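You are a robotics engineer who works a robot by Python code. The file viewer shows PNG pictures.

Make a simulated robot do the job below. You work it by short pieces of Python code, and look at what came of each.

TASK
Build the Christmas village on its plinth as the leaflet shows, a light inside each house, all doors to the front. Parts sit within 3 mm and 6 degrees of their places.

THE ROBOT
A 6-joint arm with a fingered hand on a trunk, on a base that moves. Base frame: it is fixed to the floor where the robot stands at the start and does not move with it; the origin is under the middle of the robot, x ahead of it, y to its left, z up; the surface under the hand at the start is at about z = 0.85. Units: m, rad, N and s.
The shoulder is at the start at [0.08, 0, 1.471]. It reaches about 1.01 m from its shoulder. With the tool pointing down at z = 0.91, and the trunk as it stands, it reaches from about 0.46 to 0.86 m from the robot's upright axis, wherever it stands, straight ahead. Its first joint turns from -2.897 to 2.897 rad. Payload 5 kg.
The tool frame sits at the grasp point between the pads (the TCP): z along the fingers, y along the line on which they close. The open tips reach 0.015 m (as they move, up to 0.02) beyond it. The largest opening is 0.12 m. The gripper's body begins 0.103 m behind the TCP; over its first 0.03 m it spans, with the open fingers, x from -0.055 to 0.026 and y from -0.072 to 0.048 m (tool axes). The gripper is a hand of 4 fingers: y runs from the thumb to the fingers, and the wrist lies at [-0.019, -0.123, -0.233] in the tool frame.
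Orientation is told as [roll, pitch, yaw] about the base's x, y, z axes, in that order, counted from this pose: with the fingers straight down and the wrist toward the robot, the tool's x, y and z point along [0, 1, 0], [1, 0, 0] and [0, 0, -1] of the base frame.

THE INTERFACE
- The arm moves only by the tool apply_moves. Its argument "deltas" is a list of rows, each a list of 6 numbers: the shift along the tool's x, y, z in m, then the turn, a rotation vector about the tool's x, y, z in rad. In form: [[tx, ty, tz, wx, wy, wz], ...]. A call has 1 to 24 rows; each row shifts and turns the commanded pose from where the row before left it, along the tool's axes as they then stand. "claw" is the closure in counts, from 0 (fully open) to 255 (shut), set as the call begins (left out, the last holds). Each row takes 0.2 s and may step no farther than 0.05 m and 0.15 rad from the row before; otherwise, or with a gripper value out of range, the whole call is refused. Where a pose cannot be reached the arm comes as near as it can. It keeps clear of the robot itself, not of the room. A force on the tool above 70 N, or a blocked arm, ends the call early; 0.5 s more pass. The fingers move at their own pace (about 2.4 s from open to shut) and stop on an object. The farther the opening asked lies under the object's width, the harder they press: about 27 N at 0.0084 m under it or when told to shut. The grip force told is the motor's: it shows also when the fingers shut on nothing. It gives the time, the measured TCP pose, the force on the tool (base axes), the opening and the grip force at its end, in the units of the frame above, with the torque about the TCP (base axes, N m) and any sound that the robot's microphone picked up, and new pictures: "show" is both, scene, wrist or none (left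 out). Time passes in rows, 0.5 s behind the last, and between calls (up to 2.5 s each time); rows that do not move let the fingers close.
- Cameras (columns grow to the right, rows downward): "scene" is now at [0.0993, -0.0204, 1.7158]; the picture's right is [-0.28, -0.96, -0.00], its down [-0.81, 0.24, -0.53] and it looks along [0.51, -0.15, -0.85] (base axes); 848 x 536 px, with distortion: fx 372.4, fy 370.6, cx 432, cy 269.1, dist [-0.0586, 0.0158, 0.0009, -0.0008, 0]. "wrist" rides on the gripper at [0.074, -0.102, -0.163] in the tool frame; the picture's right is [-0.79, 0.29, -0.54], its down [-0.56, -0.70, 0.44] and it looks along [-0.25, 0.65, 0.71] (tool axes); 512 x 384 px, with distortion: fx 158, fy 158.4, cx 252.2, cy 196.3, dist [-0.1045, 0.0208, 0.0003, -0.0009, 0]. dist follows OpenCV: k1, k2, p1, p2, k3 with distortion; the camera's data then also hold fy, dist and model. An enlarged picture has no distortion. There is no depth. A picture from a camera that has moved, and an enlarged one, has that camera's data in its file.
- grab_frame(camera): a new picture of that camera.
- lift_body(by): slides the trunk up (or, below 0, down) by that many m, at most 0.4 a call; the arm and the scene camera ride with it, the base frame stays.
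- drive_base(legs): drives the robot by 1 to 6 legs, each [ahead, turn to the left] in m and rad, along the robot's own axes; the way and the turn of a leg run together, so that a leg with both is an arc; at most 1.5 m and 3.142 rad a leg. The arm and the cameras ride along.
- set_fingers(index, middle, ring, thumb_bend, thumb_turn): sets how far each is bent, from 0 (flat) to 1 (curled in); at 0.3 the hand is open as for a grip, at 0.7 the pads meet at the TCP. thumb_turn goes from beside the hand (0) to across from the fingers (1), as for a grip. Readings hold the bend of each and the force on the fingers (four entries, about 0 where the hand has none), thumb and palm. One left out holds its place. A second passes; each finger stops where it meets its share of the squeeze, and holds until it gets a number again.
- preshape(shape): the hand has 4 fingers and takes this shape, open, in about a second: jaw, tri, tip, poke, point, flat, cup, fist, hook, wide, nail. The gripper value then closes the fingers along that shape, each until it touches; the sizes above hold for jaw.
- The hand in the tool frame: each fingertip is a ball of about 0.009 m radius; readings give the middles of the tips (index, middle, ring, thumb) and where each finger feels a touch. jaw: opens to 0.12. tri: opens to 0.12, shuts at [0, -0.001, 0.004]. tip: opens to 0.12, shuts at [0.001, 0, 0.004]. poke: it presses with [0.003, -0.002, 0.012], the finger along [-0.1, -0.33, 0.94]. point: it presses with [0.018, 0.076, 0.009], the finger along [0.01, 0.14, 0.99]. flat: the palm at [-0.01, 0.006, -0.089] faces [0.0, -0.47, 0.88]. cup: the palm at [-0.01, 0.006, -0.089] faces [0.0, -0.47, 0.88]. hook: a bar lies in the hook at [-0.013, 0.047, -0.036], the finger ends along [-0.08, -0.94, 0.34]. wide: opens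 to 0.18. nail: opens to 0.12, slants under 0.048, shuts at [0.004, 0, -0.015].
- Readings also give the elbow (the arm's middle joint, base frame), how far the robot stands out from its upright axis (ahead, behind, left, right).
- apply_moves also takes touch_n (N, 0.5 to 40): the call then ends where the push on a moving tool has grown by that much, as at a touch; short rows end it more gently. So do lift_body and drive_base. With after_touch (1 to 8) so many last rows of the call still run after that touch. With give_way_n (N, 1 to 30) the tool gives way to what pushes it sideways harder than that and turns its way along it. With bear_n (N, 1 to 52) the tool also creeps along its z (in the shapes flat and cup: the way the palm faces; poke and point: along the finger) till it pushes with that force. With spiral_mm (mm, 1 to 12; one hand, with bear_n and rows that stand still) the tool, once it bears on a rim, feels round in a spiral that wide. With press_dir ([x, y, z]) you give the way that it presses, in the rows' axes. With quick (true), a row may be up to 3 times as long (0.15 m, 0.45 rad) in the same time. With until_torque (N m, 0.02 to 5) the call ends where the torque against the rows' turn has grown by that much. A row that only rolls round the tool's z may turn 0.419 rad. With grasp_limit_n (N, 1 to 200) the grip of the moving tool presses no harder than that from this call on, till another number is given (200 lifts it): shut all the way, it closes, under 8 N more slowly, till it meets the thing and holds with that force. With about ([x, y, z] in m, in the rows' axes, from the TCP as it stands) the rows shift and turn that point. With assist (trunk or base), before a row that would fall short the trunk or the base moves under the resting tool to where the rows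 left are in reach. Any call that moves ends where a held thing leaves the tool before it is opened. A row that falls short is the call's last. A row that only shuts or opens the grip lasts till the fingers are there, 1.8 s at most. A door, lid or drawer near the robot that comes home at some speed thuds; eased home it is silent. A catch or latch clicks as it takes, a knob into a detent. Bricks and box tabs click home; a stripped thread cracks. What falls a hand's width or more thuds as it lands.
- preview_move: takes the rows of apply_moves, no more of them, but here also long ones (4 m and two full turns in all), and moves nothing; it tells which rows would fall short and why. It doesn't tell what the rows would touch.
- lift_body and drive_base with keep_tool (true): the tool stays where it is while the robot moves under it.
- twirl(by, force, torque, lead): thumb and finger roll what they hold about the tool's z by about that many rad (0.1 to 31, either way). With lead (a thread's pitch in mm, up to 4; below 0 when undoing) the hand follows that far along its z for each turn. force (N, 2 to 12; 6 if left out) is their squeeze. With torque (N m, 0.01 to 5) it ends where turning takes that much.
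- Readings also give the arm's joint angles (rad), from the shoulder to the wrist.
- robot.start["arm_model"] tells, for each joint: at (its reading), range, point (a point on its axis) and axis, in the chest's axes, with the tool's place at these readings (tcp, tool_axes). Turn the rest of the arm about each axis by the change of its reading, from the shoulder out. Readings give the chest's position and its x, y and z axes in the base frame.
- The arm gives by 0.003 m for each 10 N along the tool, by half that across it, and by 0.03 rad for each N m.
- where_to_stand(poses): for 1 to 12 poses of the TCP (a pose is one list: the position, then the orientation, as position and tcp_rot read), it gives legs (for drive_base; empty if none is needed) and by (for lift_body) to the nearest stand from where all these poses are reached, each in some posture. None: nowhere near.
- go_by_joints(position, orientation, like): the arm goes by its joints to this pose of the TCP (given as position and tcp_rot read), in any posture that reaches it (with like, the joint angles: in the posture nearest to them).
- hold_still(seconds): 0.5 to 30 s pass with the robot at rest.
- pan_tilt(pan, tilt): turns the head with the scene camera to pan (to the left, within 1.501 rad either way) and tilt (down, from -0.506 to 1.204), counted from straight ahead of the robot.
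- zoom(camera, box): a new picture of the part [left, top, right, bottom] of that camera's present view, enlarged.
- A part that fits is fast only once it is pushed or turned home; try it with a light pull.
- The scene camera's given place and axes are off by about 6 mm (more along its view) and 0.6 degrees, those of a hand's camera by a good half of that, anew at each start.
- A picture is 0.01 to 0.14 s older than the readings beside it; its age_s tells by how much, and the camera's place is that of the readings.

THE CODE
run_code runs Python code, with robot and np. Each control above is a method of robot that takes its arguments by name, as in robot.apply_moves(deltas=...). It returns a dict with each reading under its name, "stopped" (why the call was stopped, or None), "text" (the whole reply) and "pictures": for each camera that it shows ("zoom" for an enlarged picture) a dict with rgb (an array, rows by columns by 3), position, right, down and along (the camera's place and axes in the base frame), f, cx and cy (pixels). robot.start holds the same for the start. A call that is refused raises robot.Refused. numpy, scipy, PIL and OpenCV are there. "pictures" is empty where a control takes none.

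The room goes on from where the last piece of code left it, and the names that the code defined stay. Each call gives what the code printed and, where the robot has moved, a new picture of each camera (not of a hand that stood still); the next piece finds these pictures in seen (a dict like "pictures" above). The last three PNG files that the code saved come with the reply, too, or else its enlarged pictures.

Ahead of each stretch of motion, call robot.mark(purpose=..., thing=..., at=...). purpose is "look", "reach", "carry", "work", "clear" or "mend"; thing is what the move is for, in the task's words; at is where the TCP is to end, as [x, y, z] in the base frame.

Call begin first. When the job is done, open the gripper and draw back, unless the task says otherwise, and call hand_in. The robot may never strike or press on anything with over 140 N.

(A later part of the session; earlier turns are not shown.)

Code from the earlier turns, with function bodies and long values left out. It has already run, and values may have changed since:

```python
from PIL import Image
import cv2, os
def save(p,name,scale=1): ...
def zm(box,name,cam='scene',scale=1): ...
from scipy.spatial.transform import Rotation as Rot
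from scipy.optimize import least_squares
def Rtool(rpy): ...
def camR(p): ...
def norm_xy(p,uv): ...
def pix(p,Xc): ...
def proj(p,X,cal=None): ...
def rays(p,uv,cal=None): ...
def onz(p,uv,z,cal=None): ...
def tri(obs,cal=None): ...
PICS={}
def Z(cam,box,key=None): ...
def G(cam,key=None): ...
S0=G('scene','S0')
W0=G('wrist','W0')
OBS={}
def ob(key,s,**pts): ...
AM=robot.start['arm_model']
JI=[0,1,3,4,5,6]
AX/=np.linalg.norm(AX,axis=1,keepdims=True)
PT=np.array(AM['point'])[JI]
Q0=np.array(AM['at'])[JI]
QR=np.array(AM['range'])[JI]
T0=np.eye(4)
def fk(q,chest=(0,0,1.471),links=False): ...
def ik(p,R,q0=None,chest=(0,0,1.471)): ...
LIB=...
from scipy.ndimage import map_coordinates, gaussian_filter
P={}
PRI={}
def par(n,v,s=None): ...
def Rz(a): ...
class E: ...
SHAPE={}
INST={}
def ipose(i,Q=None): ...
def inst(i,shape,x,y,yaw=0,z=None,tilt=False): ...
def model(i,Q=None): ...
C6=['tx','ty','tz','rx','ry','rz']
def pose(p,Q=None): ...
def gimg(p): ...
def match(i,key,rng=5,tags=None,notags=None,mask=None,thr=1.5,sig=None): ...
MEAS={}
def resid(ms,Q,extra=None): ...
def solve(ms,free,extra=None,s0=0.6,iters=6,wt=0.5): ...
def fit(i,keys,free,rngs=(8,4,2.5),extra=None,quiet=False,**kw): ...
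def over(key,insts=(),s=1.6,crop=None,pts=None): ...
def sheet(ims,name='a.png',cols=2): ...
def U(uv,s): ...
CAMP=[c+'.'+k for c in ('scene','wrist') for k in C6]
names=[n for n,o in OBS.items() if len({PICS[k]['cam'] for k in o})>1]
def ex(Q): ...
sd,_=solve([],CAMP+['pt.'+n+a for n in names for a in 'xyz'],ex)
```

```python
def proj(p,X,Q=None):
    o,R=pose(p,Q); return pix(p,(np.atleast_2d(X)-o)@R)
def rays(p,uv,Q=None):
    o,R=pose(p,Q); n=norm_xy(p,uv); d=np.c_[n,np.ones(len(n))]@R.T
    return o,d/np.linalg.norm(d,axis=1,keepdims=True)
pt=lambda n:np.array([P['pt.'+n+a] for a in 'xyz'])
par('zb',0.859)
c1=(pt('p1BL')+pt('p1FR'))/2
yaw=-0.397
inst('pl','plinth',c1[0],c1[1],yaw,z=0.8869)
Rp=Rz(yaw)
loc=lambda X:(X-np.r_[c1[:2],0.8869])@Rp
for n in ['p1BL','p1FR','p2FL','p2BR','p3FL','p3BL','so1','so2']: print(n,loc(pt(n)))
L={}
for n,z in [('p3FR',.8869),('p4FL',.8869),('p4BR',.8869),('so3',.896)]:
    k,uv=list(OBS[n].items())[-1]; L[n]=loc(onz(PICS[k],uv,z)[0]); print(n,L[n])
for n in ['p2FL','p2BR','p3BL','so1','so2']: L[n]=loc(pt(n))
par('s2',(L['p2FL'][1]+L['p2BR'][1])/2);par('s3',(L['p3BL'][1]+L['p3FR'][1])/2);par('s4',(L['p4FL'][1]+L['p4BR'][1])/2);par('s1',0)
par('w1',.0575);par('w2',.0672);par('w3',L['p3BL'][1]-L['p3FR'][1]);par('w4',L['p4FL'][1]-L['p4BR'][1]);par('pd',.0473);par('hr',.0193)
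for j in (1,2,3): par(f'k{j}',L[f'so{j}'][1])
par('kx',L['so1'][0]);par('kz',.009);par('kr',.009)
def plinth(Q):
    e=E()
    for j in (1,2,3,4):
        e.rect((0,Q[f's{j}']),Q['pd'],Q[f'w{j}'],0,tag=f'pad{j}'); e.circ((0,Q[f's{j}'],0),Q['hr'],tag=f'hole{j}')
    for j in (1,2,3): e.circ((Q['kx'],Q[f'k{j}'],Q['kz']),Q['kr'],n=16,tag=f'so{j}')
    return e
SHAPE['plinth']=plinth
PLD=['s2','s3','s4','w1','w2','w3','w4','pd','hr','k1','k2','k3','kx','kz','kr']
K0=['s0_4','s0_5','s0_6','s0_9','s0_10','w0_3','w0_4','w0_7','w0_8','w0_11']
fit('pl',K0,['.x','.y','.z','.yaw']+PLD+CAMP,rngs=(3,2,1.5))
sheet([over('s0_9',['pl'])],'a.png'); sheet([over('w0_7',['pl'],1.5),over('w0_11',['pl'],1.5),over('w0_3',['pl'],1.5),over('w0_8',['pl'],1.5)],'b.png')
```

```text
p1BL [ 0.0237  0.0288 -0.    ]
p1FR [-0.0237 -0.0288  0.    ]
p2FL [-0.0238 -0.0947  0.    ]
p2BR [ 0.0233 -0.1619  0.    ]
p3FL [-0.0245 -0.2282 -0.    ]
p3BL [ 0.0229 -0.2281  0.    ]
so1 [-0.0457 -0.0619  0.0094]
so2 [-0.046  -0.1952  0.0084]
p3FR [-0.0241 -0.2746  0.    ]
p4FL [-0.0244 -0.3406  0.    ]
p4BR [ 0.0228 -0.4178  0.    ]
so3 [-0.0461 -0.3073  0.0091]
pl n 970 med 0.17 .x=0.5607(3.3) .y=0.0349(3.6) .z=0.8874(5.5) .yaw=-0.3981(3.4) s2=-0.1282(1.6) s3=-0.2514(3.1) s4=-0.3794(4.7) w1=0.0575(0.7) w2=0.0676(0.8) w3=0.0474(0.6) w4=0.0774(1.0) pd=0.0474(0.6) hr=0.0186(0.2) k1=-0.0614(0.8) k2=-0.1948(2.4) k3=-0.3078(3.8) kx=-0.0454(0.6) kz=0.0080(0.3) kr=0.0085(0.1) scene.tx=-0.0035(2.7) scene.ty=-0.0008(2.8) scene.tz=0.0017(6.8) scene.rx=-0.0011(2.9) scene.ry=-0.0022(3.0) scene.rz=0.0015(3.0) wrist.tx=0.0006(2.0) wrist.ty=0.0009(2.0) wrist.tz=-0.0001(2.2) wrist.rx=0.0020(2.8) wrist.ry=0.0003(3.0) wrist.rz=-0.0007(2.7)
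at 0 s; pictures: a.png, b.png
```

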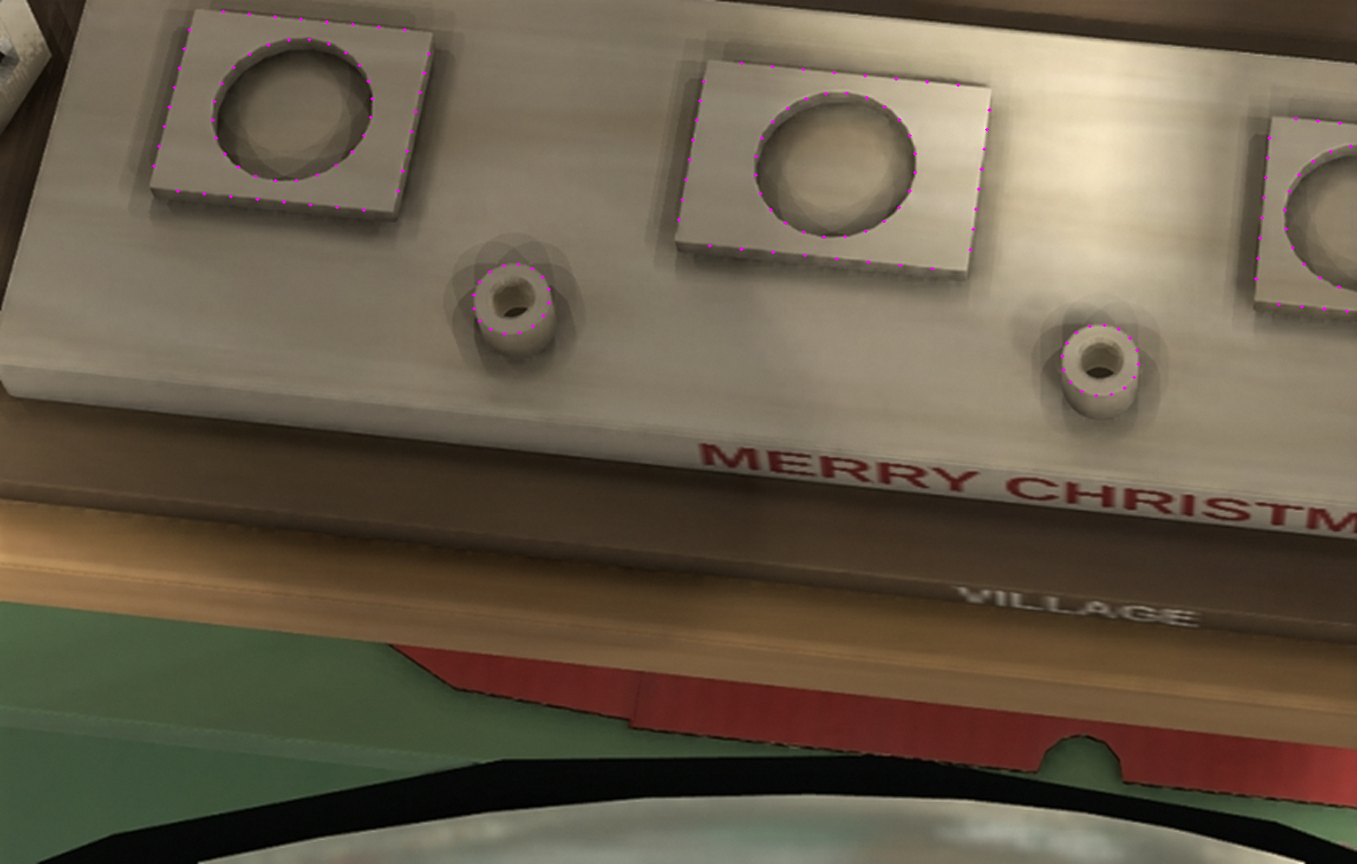

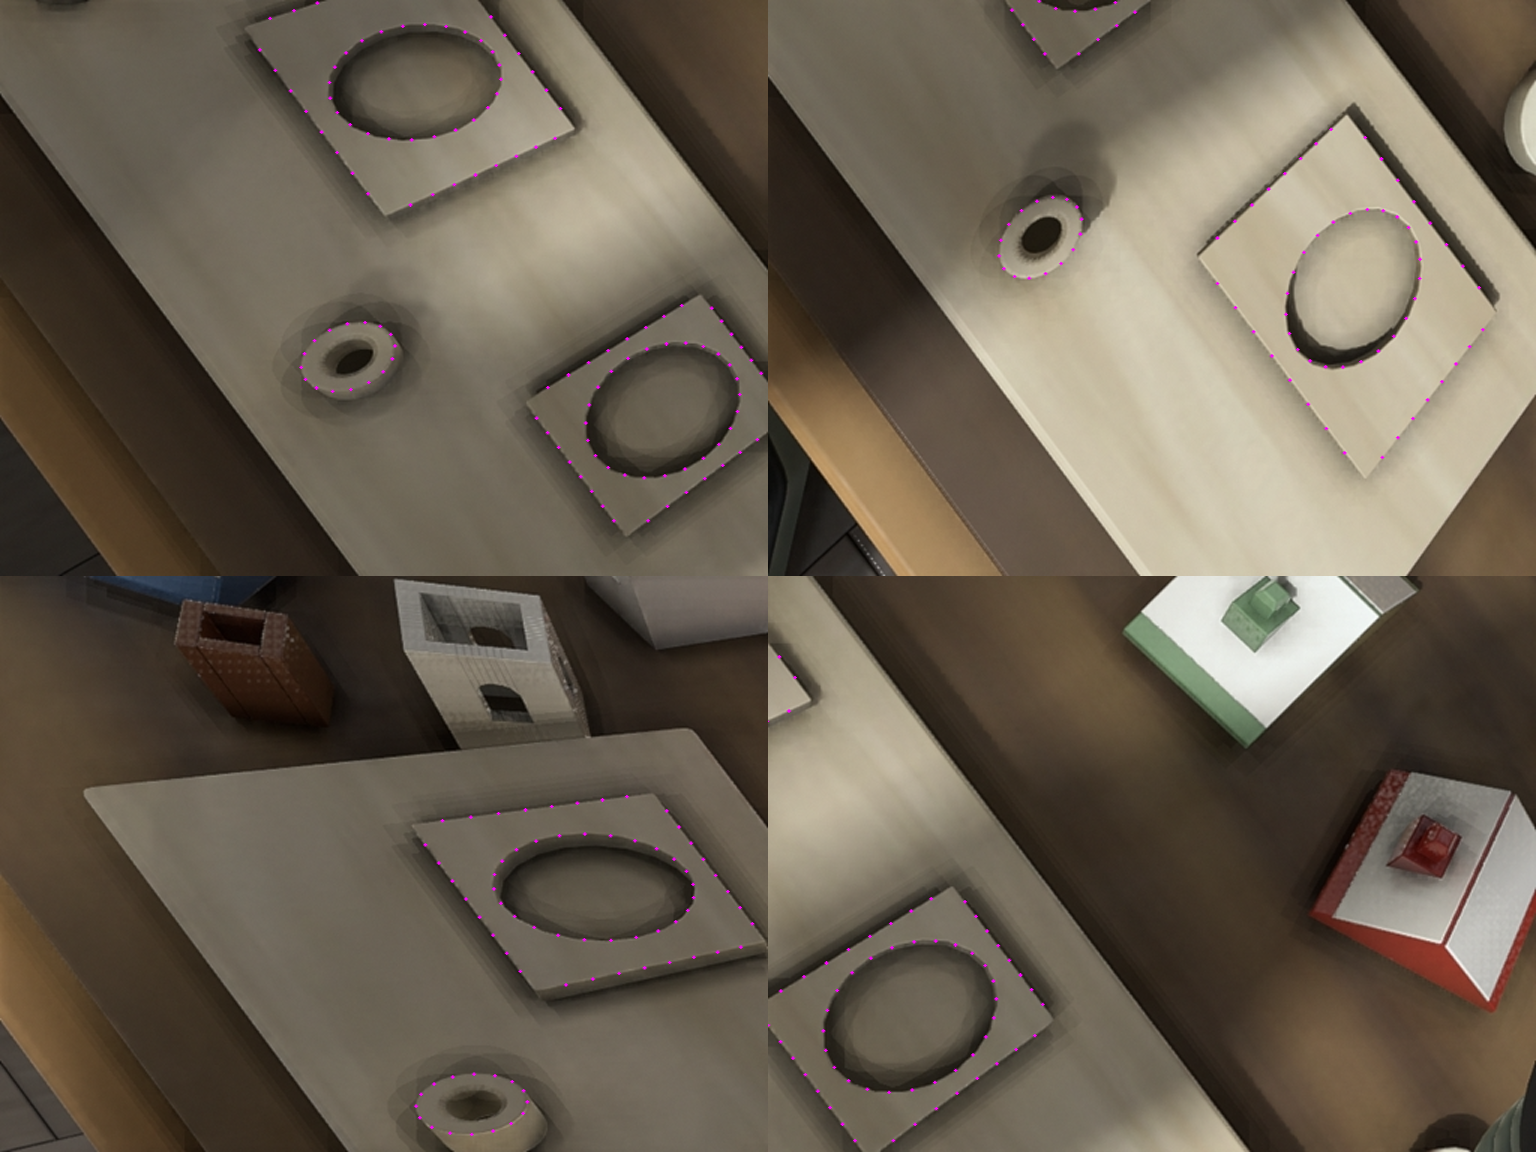

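```python
def mkbox(nm):
    def f(Q):
        e=E(); dx,dy,h,t=Q[nm+'.dx'],Q[nm+'.dy'],Q[nm+'.h'],Q[nm+'.t']
        e.rect((0,0),dx,dy,h,n=10,tag='top'); e.rect((0,0),dx-2*t,dy-2*t,h,tag='in'); e.rect((0,0),dx,dy,0,top=False,tag='bot'); e.verts((0,0),dx,dy,0,h); return e
    SHAPE[nm]=f
def initbox(i,nm,key,s,FL,FR,BR,BL,bot,botof,t=0.004):
    p=PICS[key]; b=onz(p,U(bot,s),P['zb'])[0]
    zs=np.linspace(0.87,1.0,500); top=dict(FL=FL,FR=FR,BR=BR,BL=BL)
    z=zs[np.argmin([np.linalg.norm(onz(p,U(top[botof],s),z)[0,:2]-b[:2]) for z in zs])]
    C={k:onz(p,U(v,s),z)[0] for k,v in top.items()}; c=sum(C.values())/4
    ex=(C['BL']+C['BR']-C['FL']-C['FR'])/2; ey=(C['BL']+C['FL']-C['BR']-C['FR'])/2
    par(nm+'.dx',np.linalg.norm(ex));par(nm+'.dy',np.linalg.norm(ey));par(nm+'.h',z-P['zb']);par(nm+'.t',t); mkbox(nm)
    inst(i,nm,c[0],c[1],np.arctan2(ex[1],ex[0]))
initbox('white','Hw','s0_4',1.6,(370,306),(703,296),(730,98),(410,108),(476,475),'FL')
initbox('red','Hr','s0_0',1.6,(778,626),(1035,654),(1091,478),(840,451),(1080,790),'FR')
initbox('blue','Hb','s0_0',1.6,(773,280),(745,124),(526,166),(549,328),(652,561),'BL')
Z('scene',[390,195,530,290],'s0_g')['st']=0
initbox('green','Hg','s0_g',1.6,(323,373),(399,155),(224,121),(140,335),(329,508),'FL')
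initbox('tower','Tw','s0_4',1.6,(722,568),(819,606),(876,517),(783,479),(853,679),'FR')
initbox('ch1','Ch','s0_4',1.6,(660,728),(714,754),(759,707),(705,676),(739,801),'FR',t=0.003)
B=lambda n:[n+k for k in ('.dx','.dy','.h','.t')]
XY=['.x','.y','.yaw']
fit('white',['s0_4','w0_0','w0_1'],XY+B('Hw')+['zb'],rngs=(5,3,2))
fit('red',['s0_0','s0_1','w0_1','w0_2'],XY+B('Hr'),rngs=(5,3,2))
fit('blue',['s0_0','w0_1','w0_2'],XY+B('Hb'),rngs=(5,3,2))
fit('green',['s0_g','s0_1','w0_5'],XY+B('Hg'),rngs=(5,3,2))
fit('tower',['s0_4','w0_3'],XY+B('Tw'),rngs=(5,3,2))
fit('ch1',['s0_4','s0_8','w0_3'],XY+B('Ch'),rngs=(5,3,2))
def light(Q):
    e=E(); e.circ((0,0,Q['L.h']),Q['L.r'],n=32,tag='top'); e.circ((0,0,0),Q['L.r'],n=32,side=True,tag='bot'); return e
SHAPE['L']=light; par('L.r',.0178);par('L.h',.017)
c=onz(PICS['s0_5'],U((377,329),1.6),P['zb']+.017)[0]; inst('l1','L',c[0],c[1])
fit('l1',['s0_5','s0_4','w0_4'],['.x','.y','L.r','L.h'],rngs=(6,3,2))
c=onz(PICS['s0_g'],U((917,370),1.6),P['zb']+P['L.h'])[0]; inst('l2','L',c[0],c[1])
fit('l2',['s0_g','s0_2','w0_6'],['.x','.y'],rngs=(6,3,2))
sheet([over('s0_4',['white','tower','ch1','l1','red'])],'a.png'); sheet([over('s0_0',['blue','red'],1),over('s0_g',['green','l2'],1),over('w0_1',['white','red','blue'],1.4),over('w0_5',['green'],1.4)],'b.png')
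```

```text
white n 275 med 0.18 .x=0.6893(0.1) .y=0.1459(0.1) .yaw=-0.2493(1.6) Hw.dx=0.0566(0.1) Hw.dy=0.0768(0.1) Hw.h=0.0789(0.2) Hw.t=0.0041(0.1) zb=0.8591(0.2)
red n 395 med 0.23 .x=0.7501(0.1) .y=0.0497(0.1) .yaw=-0.4268(1.9) Hr.dx=0.0565(0.1) Hr.dy=0.0666(0.1) Hr.h=0.0608(0.1) Hr.t=0.0042(0.1)
blue n 312 med 0.24 .x=0.8460(0.1) .y=0.1011(0.1) .yaw=1.5630(2.5) Hb.dx=0.0565(0.1) Hb.dy=0.0564(0.2) Hb.h=0.0967(0.1) Hb.t=0.0041(0.1)
green n 328 med 0.23 .x=0.7333(0.2) .y=-0.1522(0.1) .yaw=1.0268(1.5) Hg.dx=0.0566(0.1) Hg.dy=0.0871(0.2) Hg.h=0.0703(0.2) Hg.t=0.0042(0.1)
tower n 210 med 0.15 .x=0.6057(0.1) .y=0.1090(0.1) .yaw=-0.6968(4.3) Tw.dx=0.0263(0.1) Tw.dy=0.0263(0.1) Tw.h=0.0386(0.1) Tw.t=0.0041(0.1)
ch1 n 330 med 0.36 .x=0.5730(0.1) .y=0.1377(0.1) .yaw=-0.8131(6.2) Ch.dx=0.0161(0.1) Ch.dy=0.0162(0.1) Ch.h=0.0263(0.1) Ch.t=0.0034(0.1)
l1 n 137 med 0.27 .x=0.6484(0.1) .y=-0.0010(0.1) L.r=0.0181(0.1) L.h=0.0172(0.2)
l2 n 137 med 0.35 .x=0.6701(0.1) .y=-0.3427(0.1)
at 0 s; pictures: a.png, b.png
```

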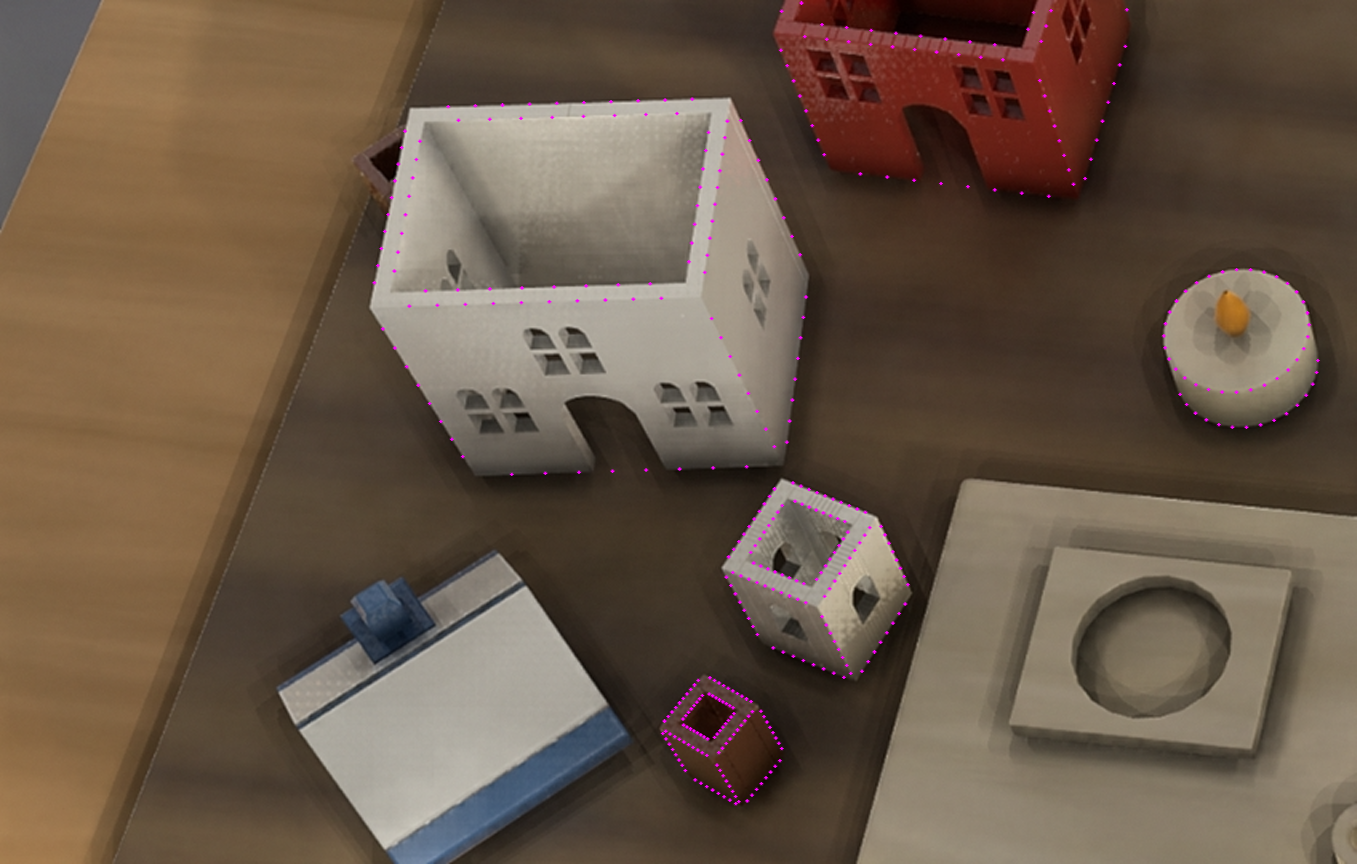

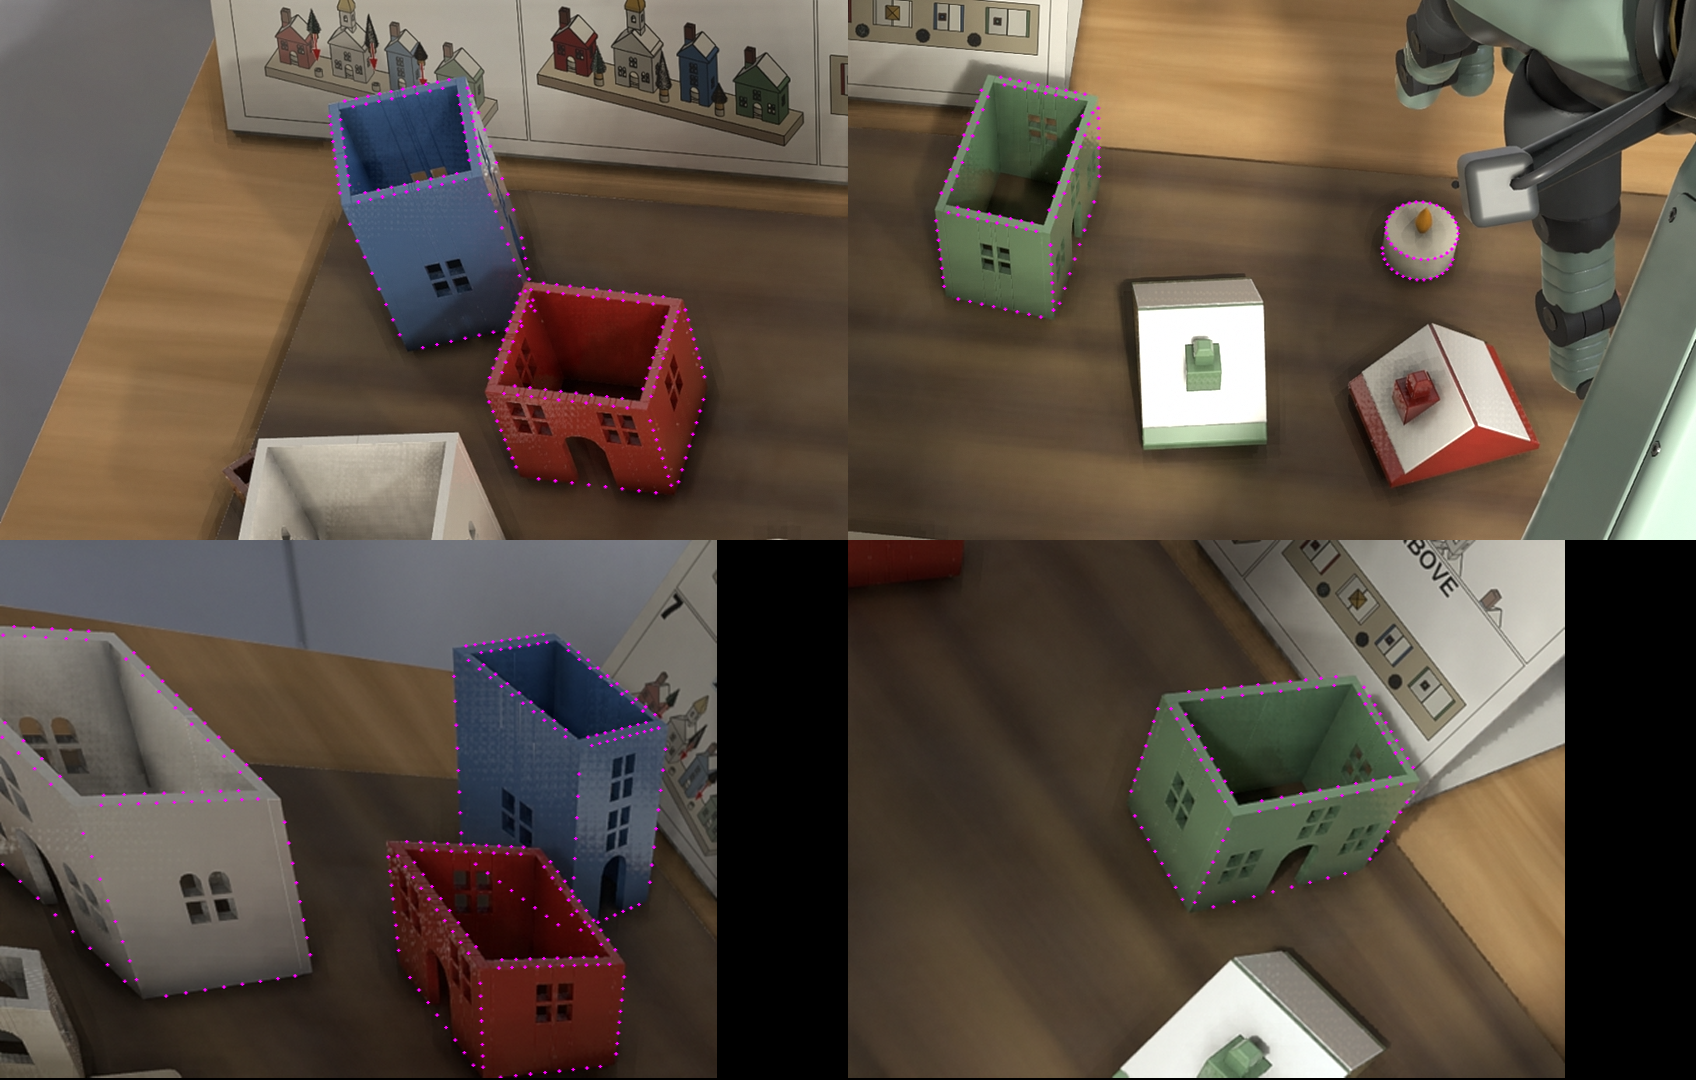

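```python
print({k:robot.start[k] for k in ('position','tcp_rot','joint angles')})
ST={'n':0}; RD={0:robot.start}; LAST=[robot.start]
def upd(r,show=True):
    ST['n']+=1; RD[ST['n']]=r; LAST[0]=r
    if show:
        print(f"st{ST['n']} t={r['t']:.1f} pos",np.array(r['position']),'rot',np.array(r['tcp_rot']),'F',r['contact_force'],'gap',r['finger_gap'],'grip',r['grip_force'],'ff',r['finger forces'],'stop',r['stopped'])
        ex=[l for l in r['text'].split('\n') if not any(l.startswith(k) for k in ('t:','position','tcp_rot','contact_force','torque','finger','grip_force','shape','bend','joint','elbow','trunk','robot x','stands','chest','head'))]
        if ex: print('  |',' | '.join(ex))
    return r
def cur(st=None):
    r=LAST[0] if st is None else RD[st]; return np.array(r['position'],float),Rtool(r['tcp_rot'])
def asR(o): return Rtool([0,0,o]) if np.isscalar(o) else np.array(o)
def plan(wps,vmax=0.045,acc=0.016,rad=0.05,start=None,vend=0):
    p0,Rs=start or cur(); W=[np.r_[p0,0,0,0]]
    for p,o in wps: W.append(np.r_[p,Rot.from_matrix(asR(o)@Rs.T).as_rotvec()*0.33])
    W=np.array(W); D=[W[0]]
    for i in range(1,len(W)-1):
        a,b,c=W[i-1],W[i],W[i+1]; la,lc=np.linalg.norm(b-a),np.linalg.norm(c-b)
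        ra=min(rad,la*(0.6 if i==1 else .5)); rc=min(rad,lc*(0.6 if i==len(W)-2 else .5))
        A=b+(a-b)*ra/max(la,1e-9);C=b+(c-b)*rc/max(lc,1e-9)
        for t in np.linspace(0,1,15): D.append((1-t)**2*A+2*t*(1-t)*b+t*t*C)
    D.append(W[-1]); D=np.array(D); s=np.r_[0,np.cumsum(np.linalg.norm(np.diff(D,axis=0),axis=1))]; Ls=s[-1]
    n=1
    while True:
        v=np.minimum(np.minimum((np.arange(n)+.6)*acc,(np.arange(n)[::-1]+.5)*acc+vend),vmax)
        if v.sum()>=Ls: break
        n+=1
    ss=np.cumsum(v)*Ls/v.sum(); Q=np.array([np.interp(ss,s,D[:,j]) for j in range(6)]).T
    rows=[];pp,Rp=p0,Rs; poses=[]
    for q in Q:
        R=Rot.from_rotvec(q[3:]/0.33).as_matrix()@Rs
        rows.append([float(x) for x in np.r_[Rp.T@(q[:3]-pp),Rot.from_matrix(Rp.T@R).as_rotvec()]]); pp,Rp=q[:3],R; poses.append((pp,R))
    return rows,poses
def go(wps,vmax=0.045,acc=0.016,rad=0.05,pre=0,post=0,**kw):
    rows,_=plan(wps,vmax,acc,rad); rows=[[0]*6]*pre+rows+[[0]*6]*post
    assert len(rows)<=24,len(rows)
    return upd(robot.apply_moves(deltas=rows,**kw))
def prev(wps,**kw):
    rows,_=plan(wps,**kw); print(len(rows),robot.preview_move(deltas=rows)['text'])
def cl(gap): return int(round(255*(1-gap/0.12)))
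def ipos(i): return ipose(i)[1]
def tips(r=None):
    r=r or LAST[0]; return np.array(r['fingertips'])@Rtool(r['tcp_rot']).T+np.array(r['position'])
def base(cam):
    k=f"{cam[0].upper()}{ST['n']}"
    if k not in PICS: G(cam,k)['st']=ST['n']
    return PICS[k]
def look(cam,X,name,w=None):
    b=base(cam); H,W=b['rgb'].shape[:2]; u,v=proj(b,X)[0]; w=w or (125 if cam=='scene' else 90); h=w*H/W
    if not(-w/4<u<W+w/4 and -h/4<v<H+h/4) or (X-pose(b)[0])@pose(b)[1][:,2]<0.02: return None
    x0=np.clip(u-w/2,0,W-w);y0=np.clip(v-h/2,0,H-h); k=f"{cam[0]}{ST['n']}_{name}"
    Z(cam,[x0,y0,x0+w,y0+h],k)['st']=ST['n']; return k
def plp(x,y,z=0): R,t=ipose('pl'); return R@np.array([x,y,z])+t
pad=lambda j:plp(0,P[f's{j}']); sock=lambda j:plp(P['kx'],P[f'k{j}'],P['kz'])
tgt=np.r_[ipos('l1')[:2],0.945]
robot.mark(purpose='reach',thing='first light',at=[float(v) for v in np.r_[tgt[:2],0.88]])
r=upd(robot.preshape(shape='tri')); print(r['fingertips'])
wp=[(np.r_[tgt[:2]+[-0.02,-0.04],1.03],-0.2),(tgt,-0.25)]
prev(wp,rad=0.1)
r=go(wp,rad=0.1,claw=cl(0.058)); print(r['fingertips'],r['chest position'],r['robot x, y, heading'],tgt)
```

```text
{'position': [0.5196, -0.2904, 1.0951], 'tcp_rot': [0.0, 0.0, 0.0], 'joint angles': [0.773, 0.372, 0.0, 2.023, 0.456, -1.868, -0.52]}
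st1 t=0.9 pos [ 0.5195 -0.2904  1.0952] rot [0. 0. 0.] F [-0.1, -0.8, 0.9] gap 0.1184 grip 0.1 ff [0.1, 0.0, 0.1, 0.0, 0.0, 0.0] stop None
[[0.0111, 0.0685, 0.0039], [-0.0109, 0.069, 0.0053], [-0.0327, -0.009, -0.0634], [-0.0004, -0.0705, 0.0018]]
12 every row is in reach
fingertips at the last pose, as now bent (base frame): [[0.717, -0.007, 0.941], [0.713, -0.029, 0.94], [0.632, -0.031, 1.008], [0.581, 0.016, 0.943]]
st2 t=3.7 pos [ 0.6486 -0.0002  0.9448] rot [-0.004  0.002 -0.253] F [0.6, 0.0, 0.3] gap 0.0573 grip 0.1 ff [0.0, 0.1, 0.0, 0.0, 0.0, 0.0] stop None
[[0.0112, 0.0378, 0.0045], [-0.0121, 0.0386, 0.0051], [-0.0327, -0.0085, -0.0656], [-0.0005, -0.0392, 0.0043]] [0.0005, 0.0003, 1.471] [-0.002, -0.0007, -0.005] [ 0.6484 -0.001   0.945 ]
at 4 s; pictures: scene, wrist
```

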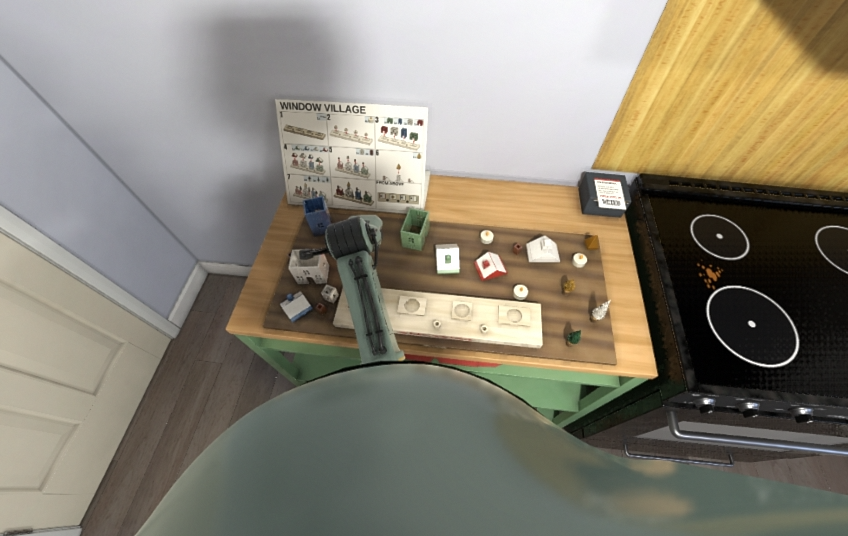

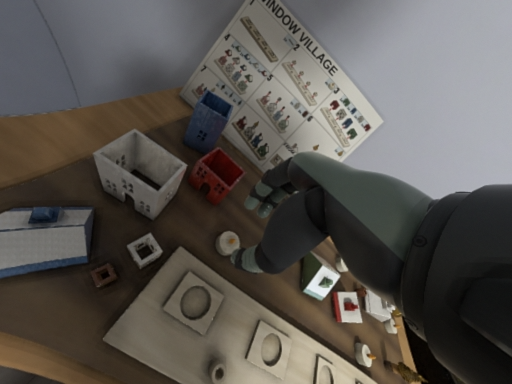

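```python
KK={}
for nm,X in dict(pad1=pad(1),pad2=pad(2),pad3=pad(3),so1=sock(1),l1=ipos('l1'),white=ipos('white')+[0,0,.04],red=ipos('red')+[0,0,.03],blue=ipos('blue')+[0,0,.05],tower=ipos('tower'),ch1=ipos('ch1')).items():
    KK[nm]=look('wrist',X,nm,w=120 if nm=='white' else 90)
for nm,X in dict(pad2=(pad(2)+pad(3))/2,pad4=pad(4),green=ipos('green'),l2=ipos('l2')).items(): look('scene',X,nm)
for nm,b in dict(wroof=[495,215,620,295],trees=[520,275,645,355],mid=[425,215,550,295]).items(): Z('scene',b,'s2_'+nm)['st']=2
print(np.array(PICS['S2']['position']),camR(PICS['S2'])-camR(S0))
pw=PICS['W2']; p,R=cur(); print('cam in tool',(np.array(pw['position'])-p)@R, R.T@camR(pw)); p,R=cur(0); print((np.array(W0['position'])-p)@R, R.T@camR(W0))
sheet([over('w2_pad1',['pl'],1.5),over('w2_l1',['l1'],1.5),over('w2_red',['red','blue'],1.5),over('w2_white',['white'],1.5)],'a.png')
save(PICS['s2_wroof'],'b.png',1.6);save(PICS['s2_trees'],'c.png',1.6)
```

```text
[ 0.0991 -0.0201  1.7159] [[-0.      0.0001  0.0001]
 [ 0.     -0.0001 -0.0002]
 [ 0.0001 -0.0001  0.0001]]
cam in tool [ 0.0721 -0.1018 -0.1636] [[-0.7889 -0.561  -0.2507]
 [ 0.2887 -0.6986  0.6547]
 [-0.5424  0.4441  0.7131]]
[ 0.0736 -0.101  -0.1644] [[-0.7892 -0.5592 -0.2538]
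 [ 0.2875 -0.7017  0.6519]
 [-0.5427  0.4415  0.7145]]
at 4 s; pictures: a.png, b.png, c.png
```

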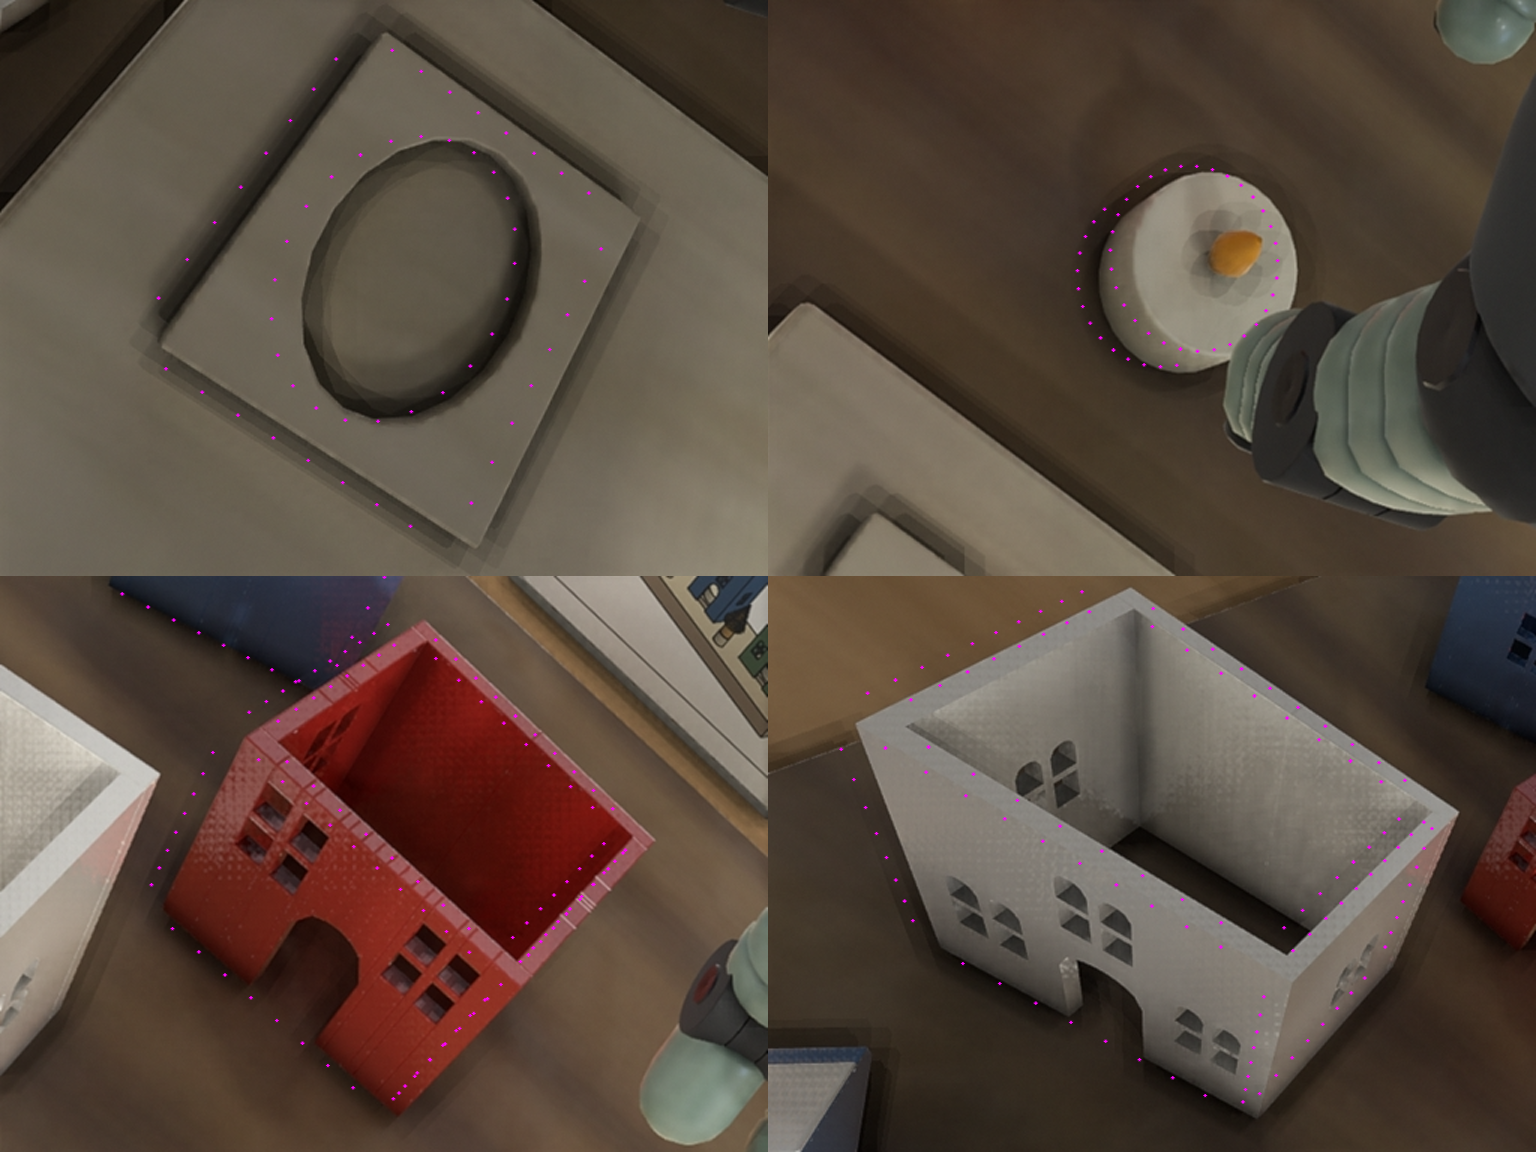

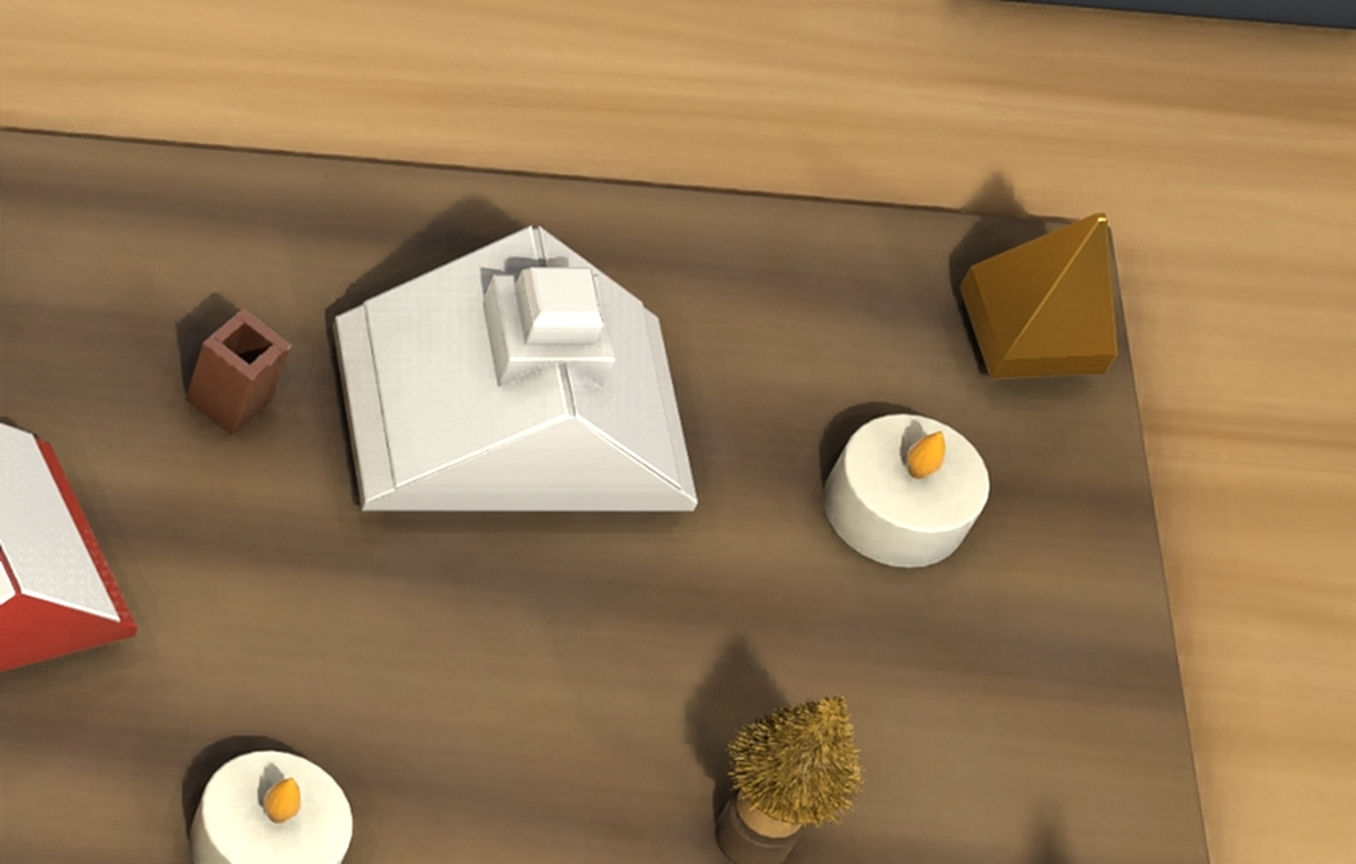

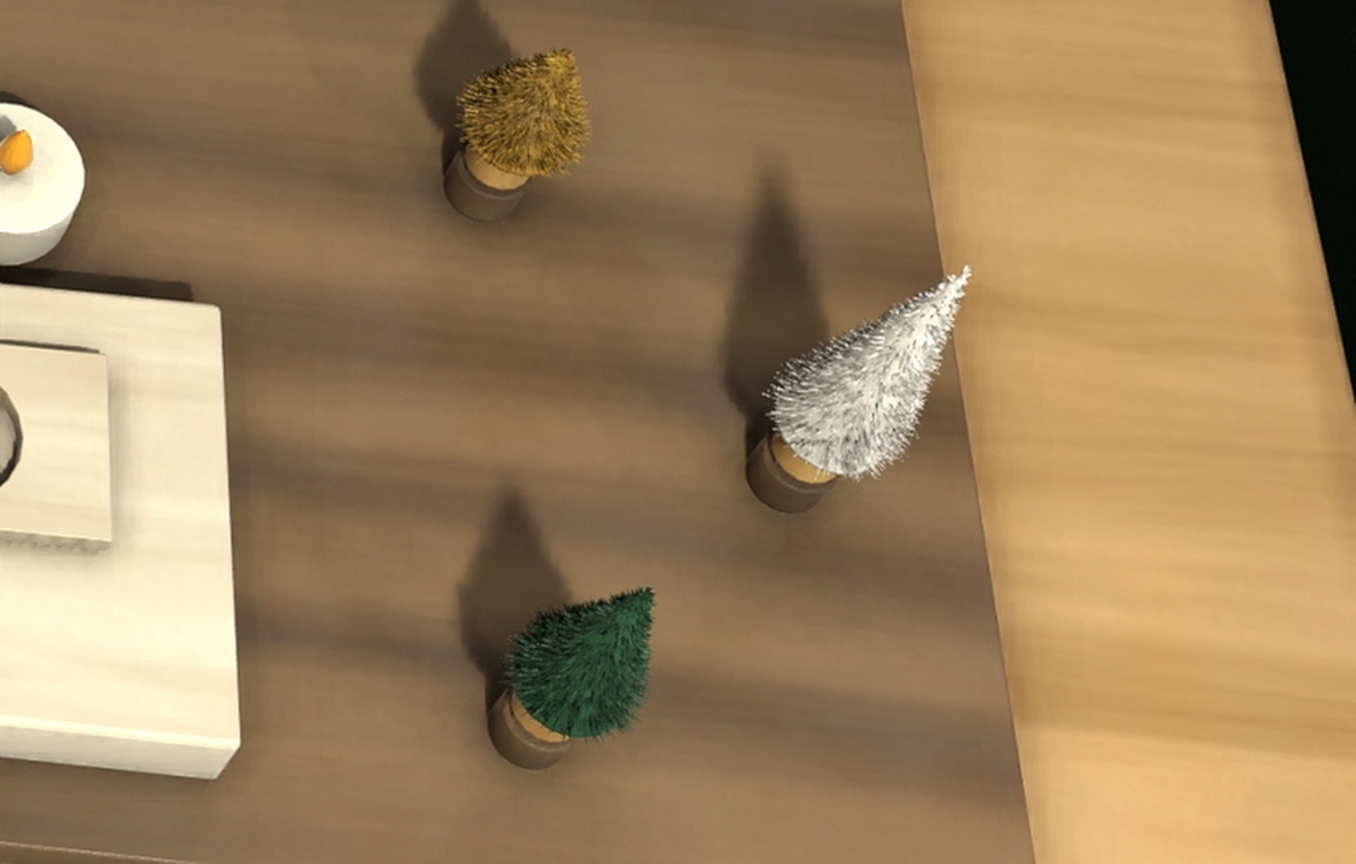

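```python
def stp(cam,st,s_t=0.0003,s_r=0.001):
    ks=[f'{cam}@{st}.{k}' for k in C6]
    for k in ks:
        if k not in P: P[k]=0.
        PRI[k]=(0,s_t if k[-2]=='t' else s_r)
    return ks
def locate(cam,st,pairs,rngs=(20,12,6,3,2),s_t=0.004,s_r=0.006,store=True,quiet=False,**kw):
    ks=stp(cam,st,s_t,s_r)
    for rng in rngs:
        ms=[m for m in (match(i,k,rng,**kw) for i,k in pairs if k) if m]; sd,med=solve(ms,ks,s0=max(.6,rng/6))
    if store:
        for m in ms: MEAS[(m['i'],m['key'])]=m
    if not quiet: print('locate',cam,st,'n',sum(len(m['idx']) for m in ms),'med %.2f'%med,np.array([P[k] for k in ks])*1000,'sd',np.round(np.array([sd[k] for k in ks])*1000,2))
    return ms
ks=stp('wrist',2); P[ks[0]]=-0.004
pairs=[('pl','w2_pad1'),('pl','w2_pad2'),('pl','w2_pad3'),('pl','w2_so1'),('l1','w2_l1'),('white','w2_white'),('red','w2_red'),('blue','w2_blue'),('tower','w2_tower'),('ch1','w2_ch1')]
ms=locate('wrist',2,pairs,rngs=(12,8,5,3,2))
ms=locate('scene',2,[('pl','s2_pad2'),('pl','s2_pad4'),('green','s2_green'),('l2','s2_l2')],rngs=(4,2.5,2),s_t=0.0005,s_r=0.0005)
DIMS=PLD+sum([B(n) for n in ('Hw','Hr','Hb','Hg','Tw','Ch')],[])+['L.r','L.h','zb']
def poses_of(insts): return [i+k for i in insts for k in ('.x','.y','.z','.yaw','.rx','.ry') if i+k in P and not (k=='.yaw' and INST[i]=='L')]
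def BA(s_t=0.0003,s_r=0.001,dims=True,iters=6,only=None):
    ms=[m for m in MEAS.values() if only is None or m['i'] in only]; ins=sorted({m['i'] for m in ms}); sts=sorted({(PICS[m['key']]['cam'],PICS[m['key']]['st']) for m in ms})
    ks=sum([stp(c,s,s_t if c=='wrist' else 0.0002,s_r if c=='wrist' else 0.0002) for c,s in sts],[])
    sd,med=solve(ms,CAMP+ks+poses_of(ins)+(DIMS if dims else []),iters=iters)
    print('BA med %.2f'%med); 
    for c in ('scene','wrist'): print(c,np.array([P[c+'.'+k] for k in C6])*1000,np.round(np.array([sd[c+'.'+k] for k in C6])*1000,1))
    for c,s in sts: print(' ',c,s,np.round(np.array([P[f'{c}@{s}.{k}'] for k in C6])*1000,2))
    return sd
sd=BA()
print({k:round(P[k],4) for k in DIMS}); print(ipos('l1'),sd['l1.x'],sd['l1.y'],sd['zb'],ipos('pl'),P['pl.yaw'])
sheet([over('w2_pad1',['pl'],1.5),over('w2_l1',['l1'],1.5),over('w2_red',['red','blue'],1.5),over('w2_white',['white'],1.5)],'a.png')
```

```text
locate wrist 2 n 736 med 0.36 [-4.3615 -1.5982 -1.1105 -1.9574  2.5477  1.1446] sd [0.12 0.07 0.05 0.29 0.47 0.17]
locate scene 2 n 430 med 0.20 [ 0.2694 -0.072   0.4659 -0.1073 -0.2679 -0.1833] sd [0.31 0.31 0.21 0.32 0.32 0.23]
BA med 0.19
scene [-0.5863  0.1265  7.1005  0.1815 -3.7568  4.0398] [2.2 1.9 2.5 0.8 1.  1.4]
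wrist [-0.3116  1.5975 -2.117   1.5312  4.5132  1.7493] [1.8 1.8 2.  1.2 1.1 1.3]
  scene 0 [-0.04  0.02 -0.03  0.02  0.02  0.07]
  scene 2 [ 0.04 -0.02  0.03 -0.02 -0.02 -0.07]
  wrist 0 [-0.04  0.25  0.24  0.95 -0.25 -0.81]
  wrist 2 [ 0.04 -0.22 -0.28 -0.86  0.53  0.92]
{'s2': -0.1271, 's3': -0.249, 's4': -0.3758, 'w1': 0.057, 'w2': 0.0669, 'w3': 0.0469, 'w4': 0.0767, 'pd': 0.047, 'hr': 0.0185, 'k1': -0.061, 'k2': -0.193, 'k3': -0.3049, 'kx': -0.045, 'kz': 0.0081, 'kr': 0.0085, 'Hw.dx': 0.0561, 'Hw.dy': 0.076, 'Hw.h': 0.0778, 'Hw.t': 0.0041, 'Hr.dx': 0.056, 'Hr.dy': 0.066, 'Hr.h': 0.0599, 'Hr.t': 0.0041, 'Hb.dx': 0.056, 'Hb.dy': 0.0559, 'Hb.h': 0.0957, 'Hb.t': 0.004, 'Hg.dx': 0.0561, 'Hg.dy': 0.0862, 'Hg.h': 0.0694, 'Hg.t': 0.0042, 'Tw.dx': 0.0261, 'Tw.dy': 0.0261, 'Tw.h': 0.0377, 'Tw.t': 0.0041, 'Ch.dx': 0.016, 'Ch.dy': 0.0161, 'Ch.h': 0.0254, 'Ch.t': 0.0034, 'L.r': 0.0179, 'L.h': 0.0168, 'zb': 0.8639}
[ 0.6456 -0.0035  0.8639] 0.0016899542243001583 0.0016625859171061736 0.0021190540753794583 [0.5591 0.0322 0.8912] -0.40081672851331224
at 4 s; pictures: a.png
```

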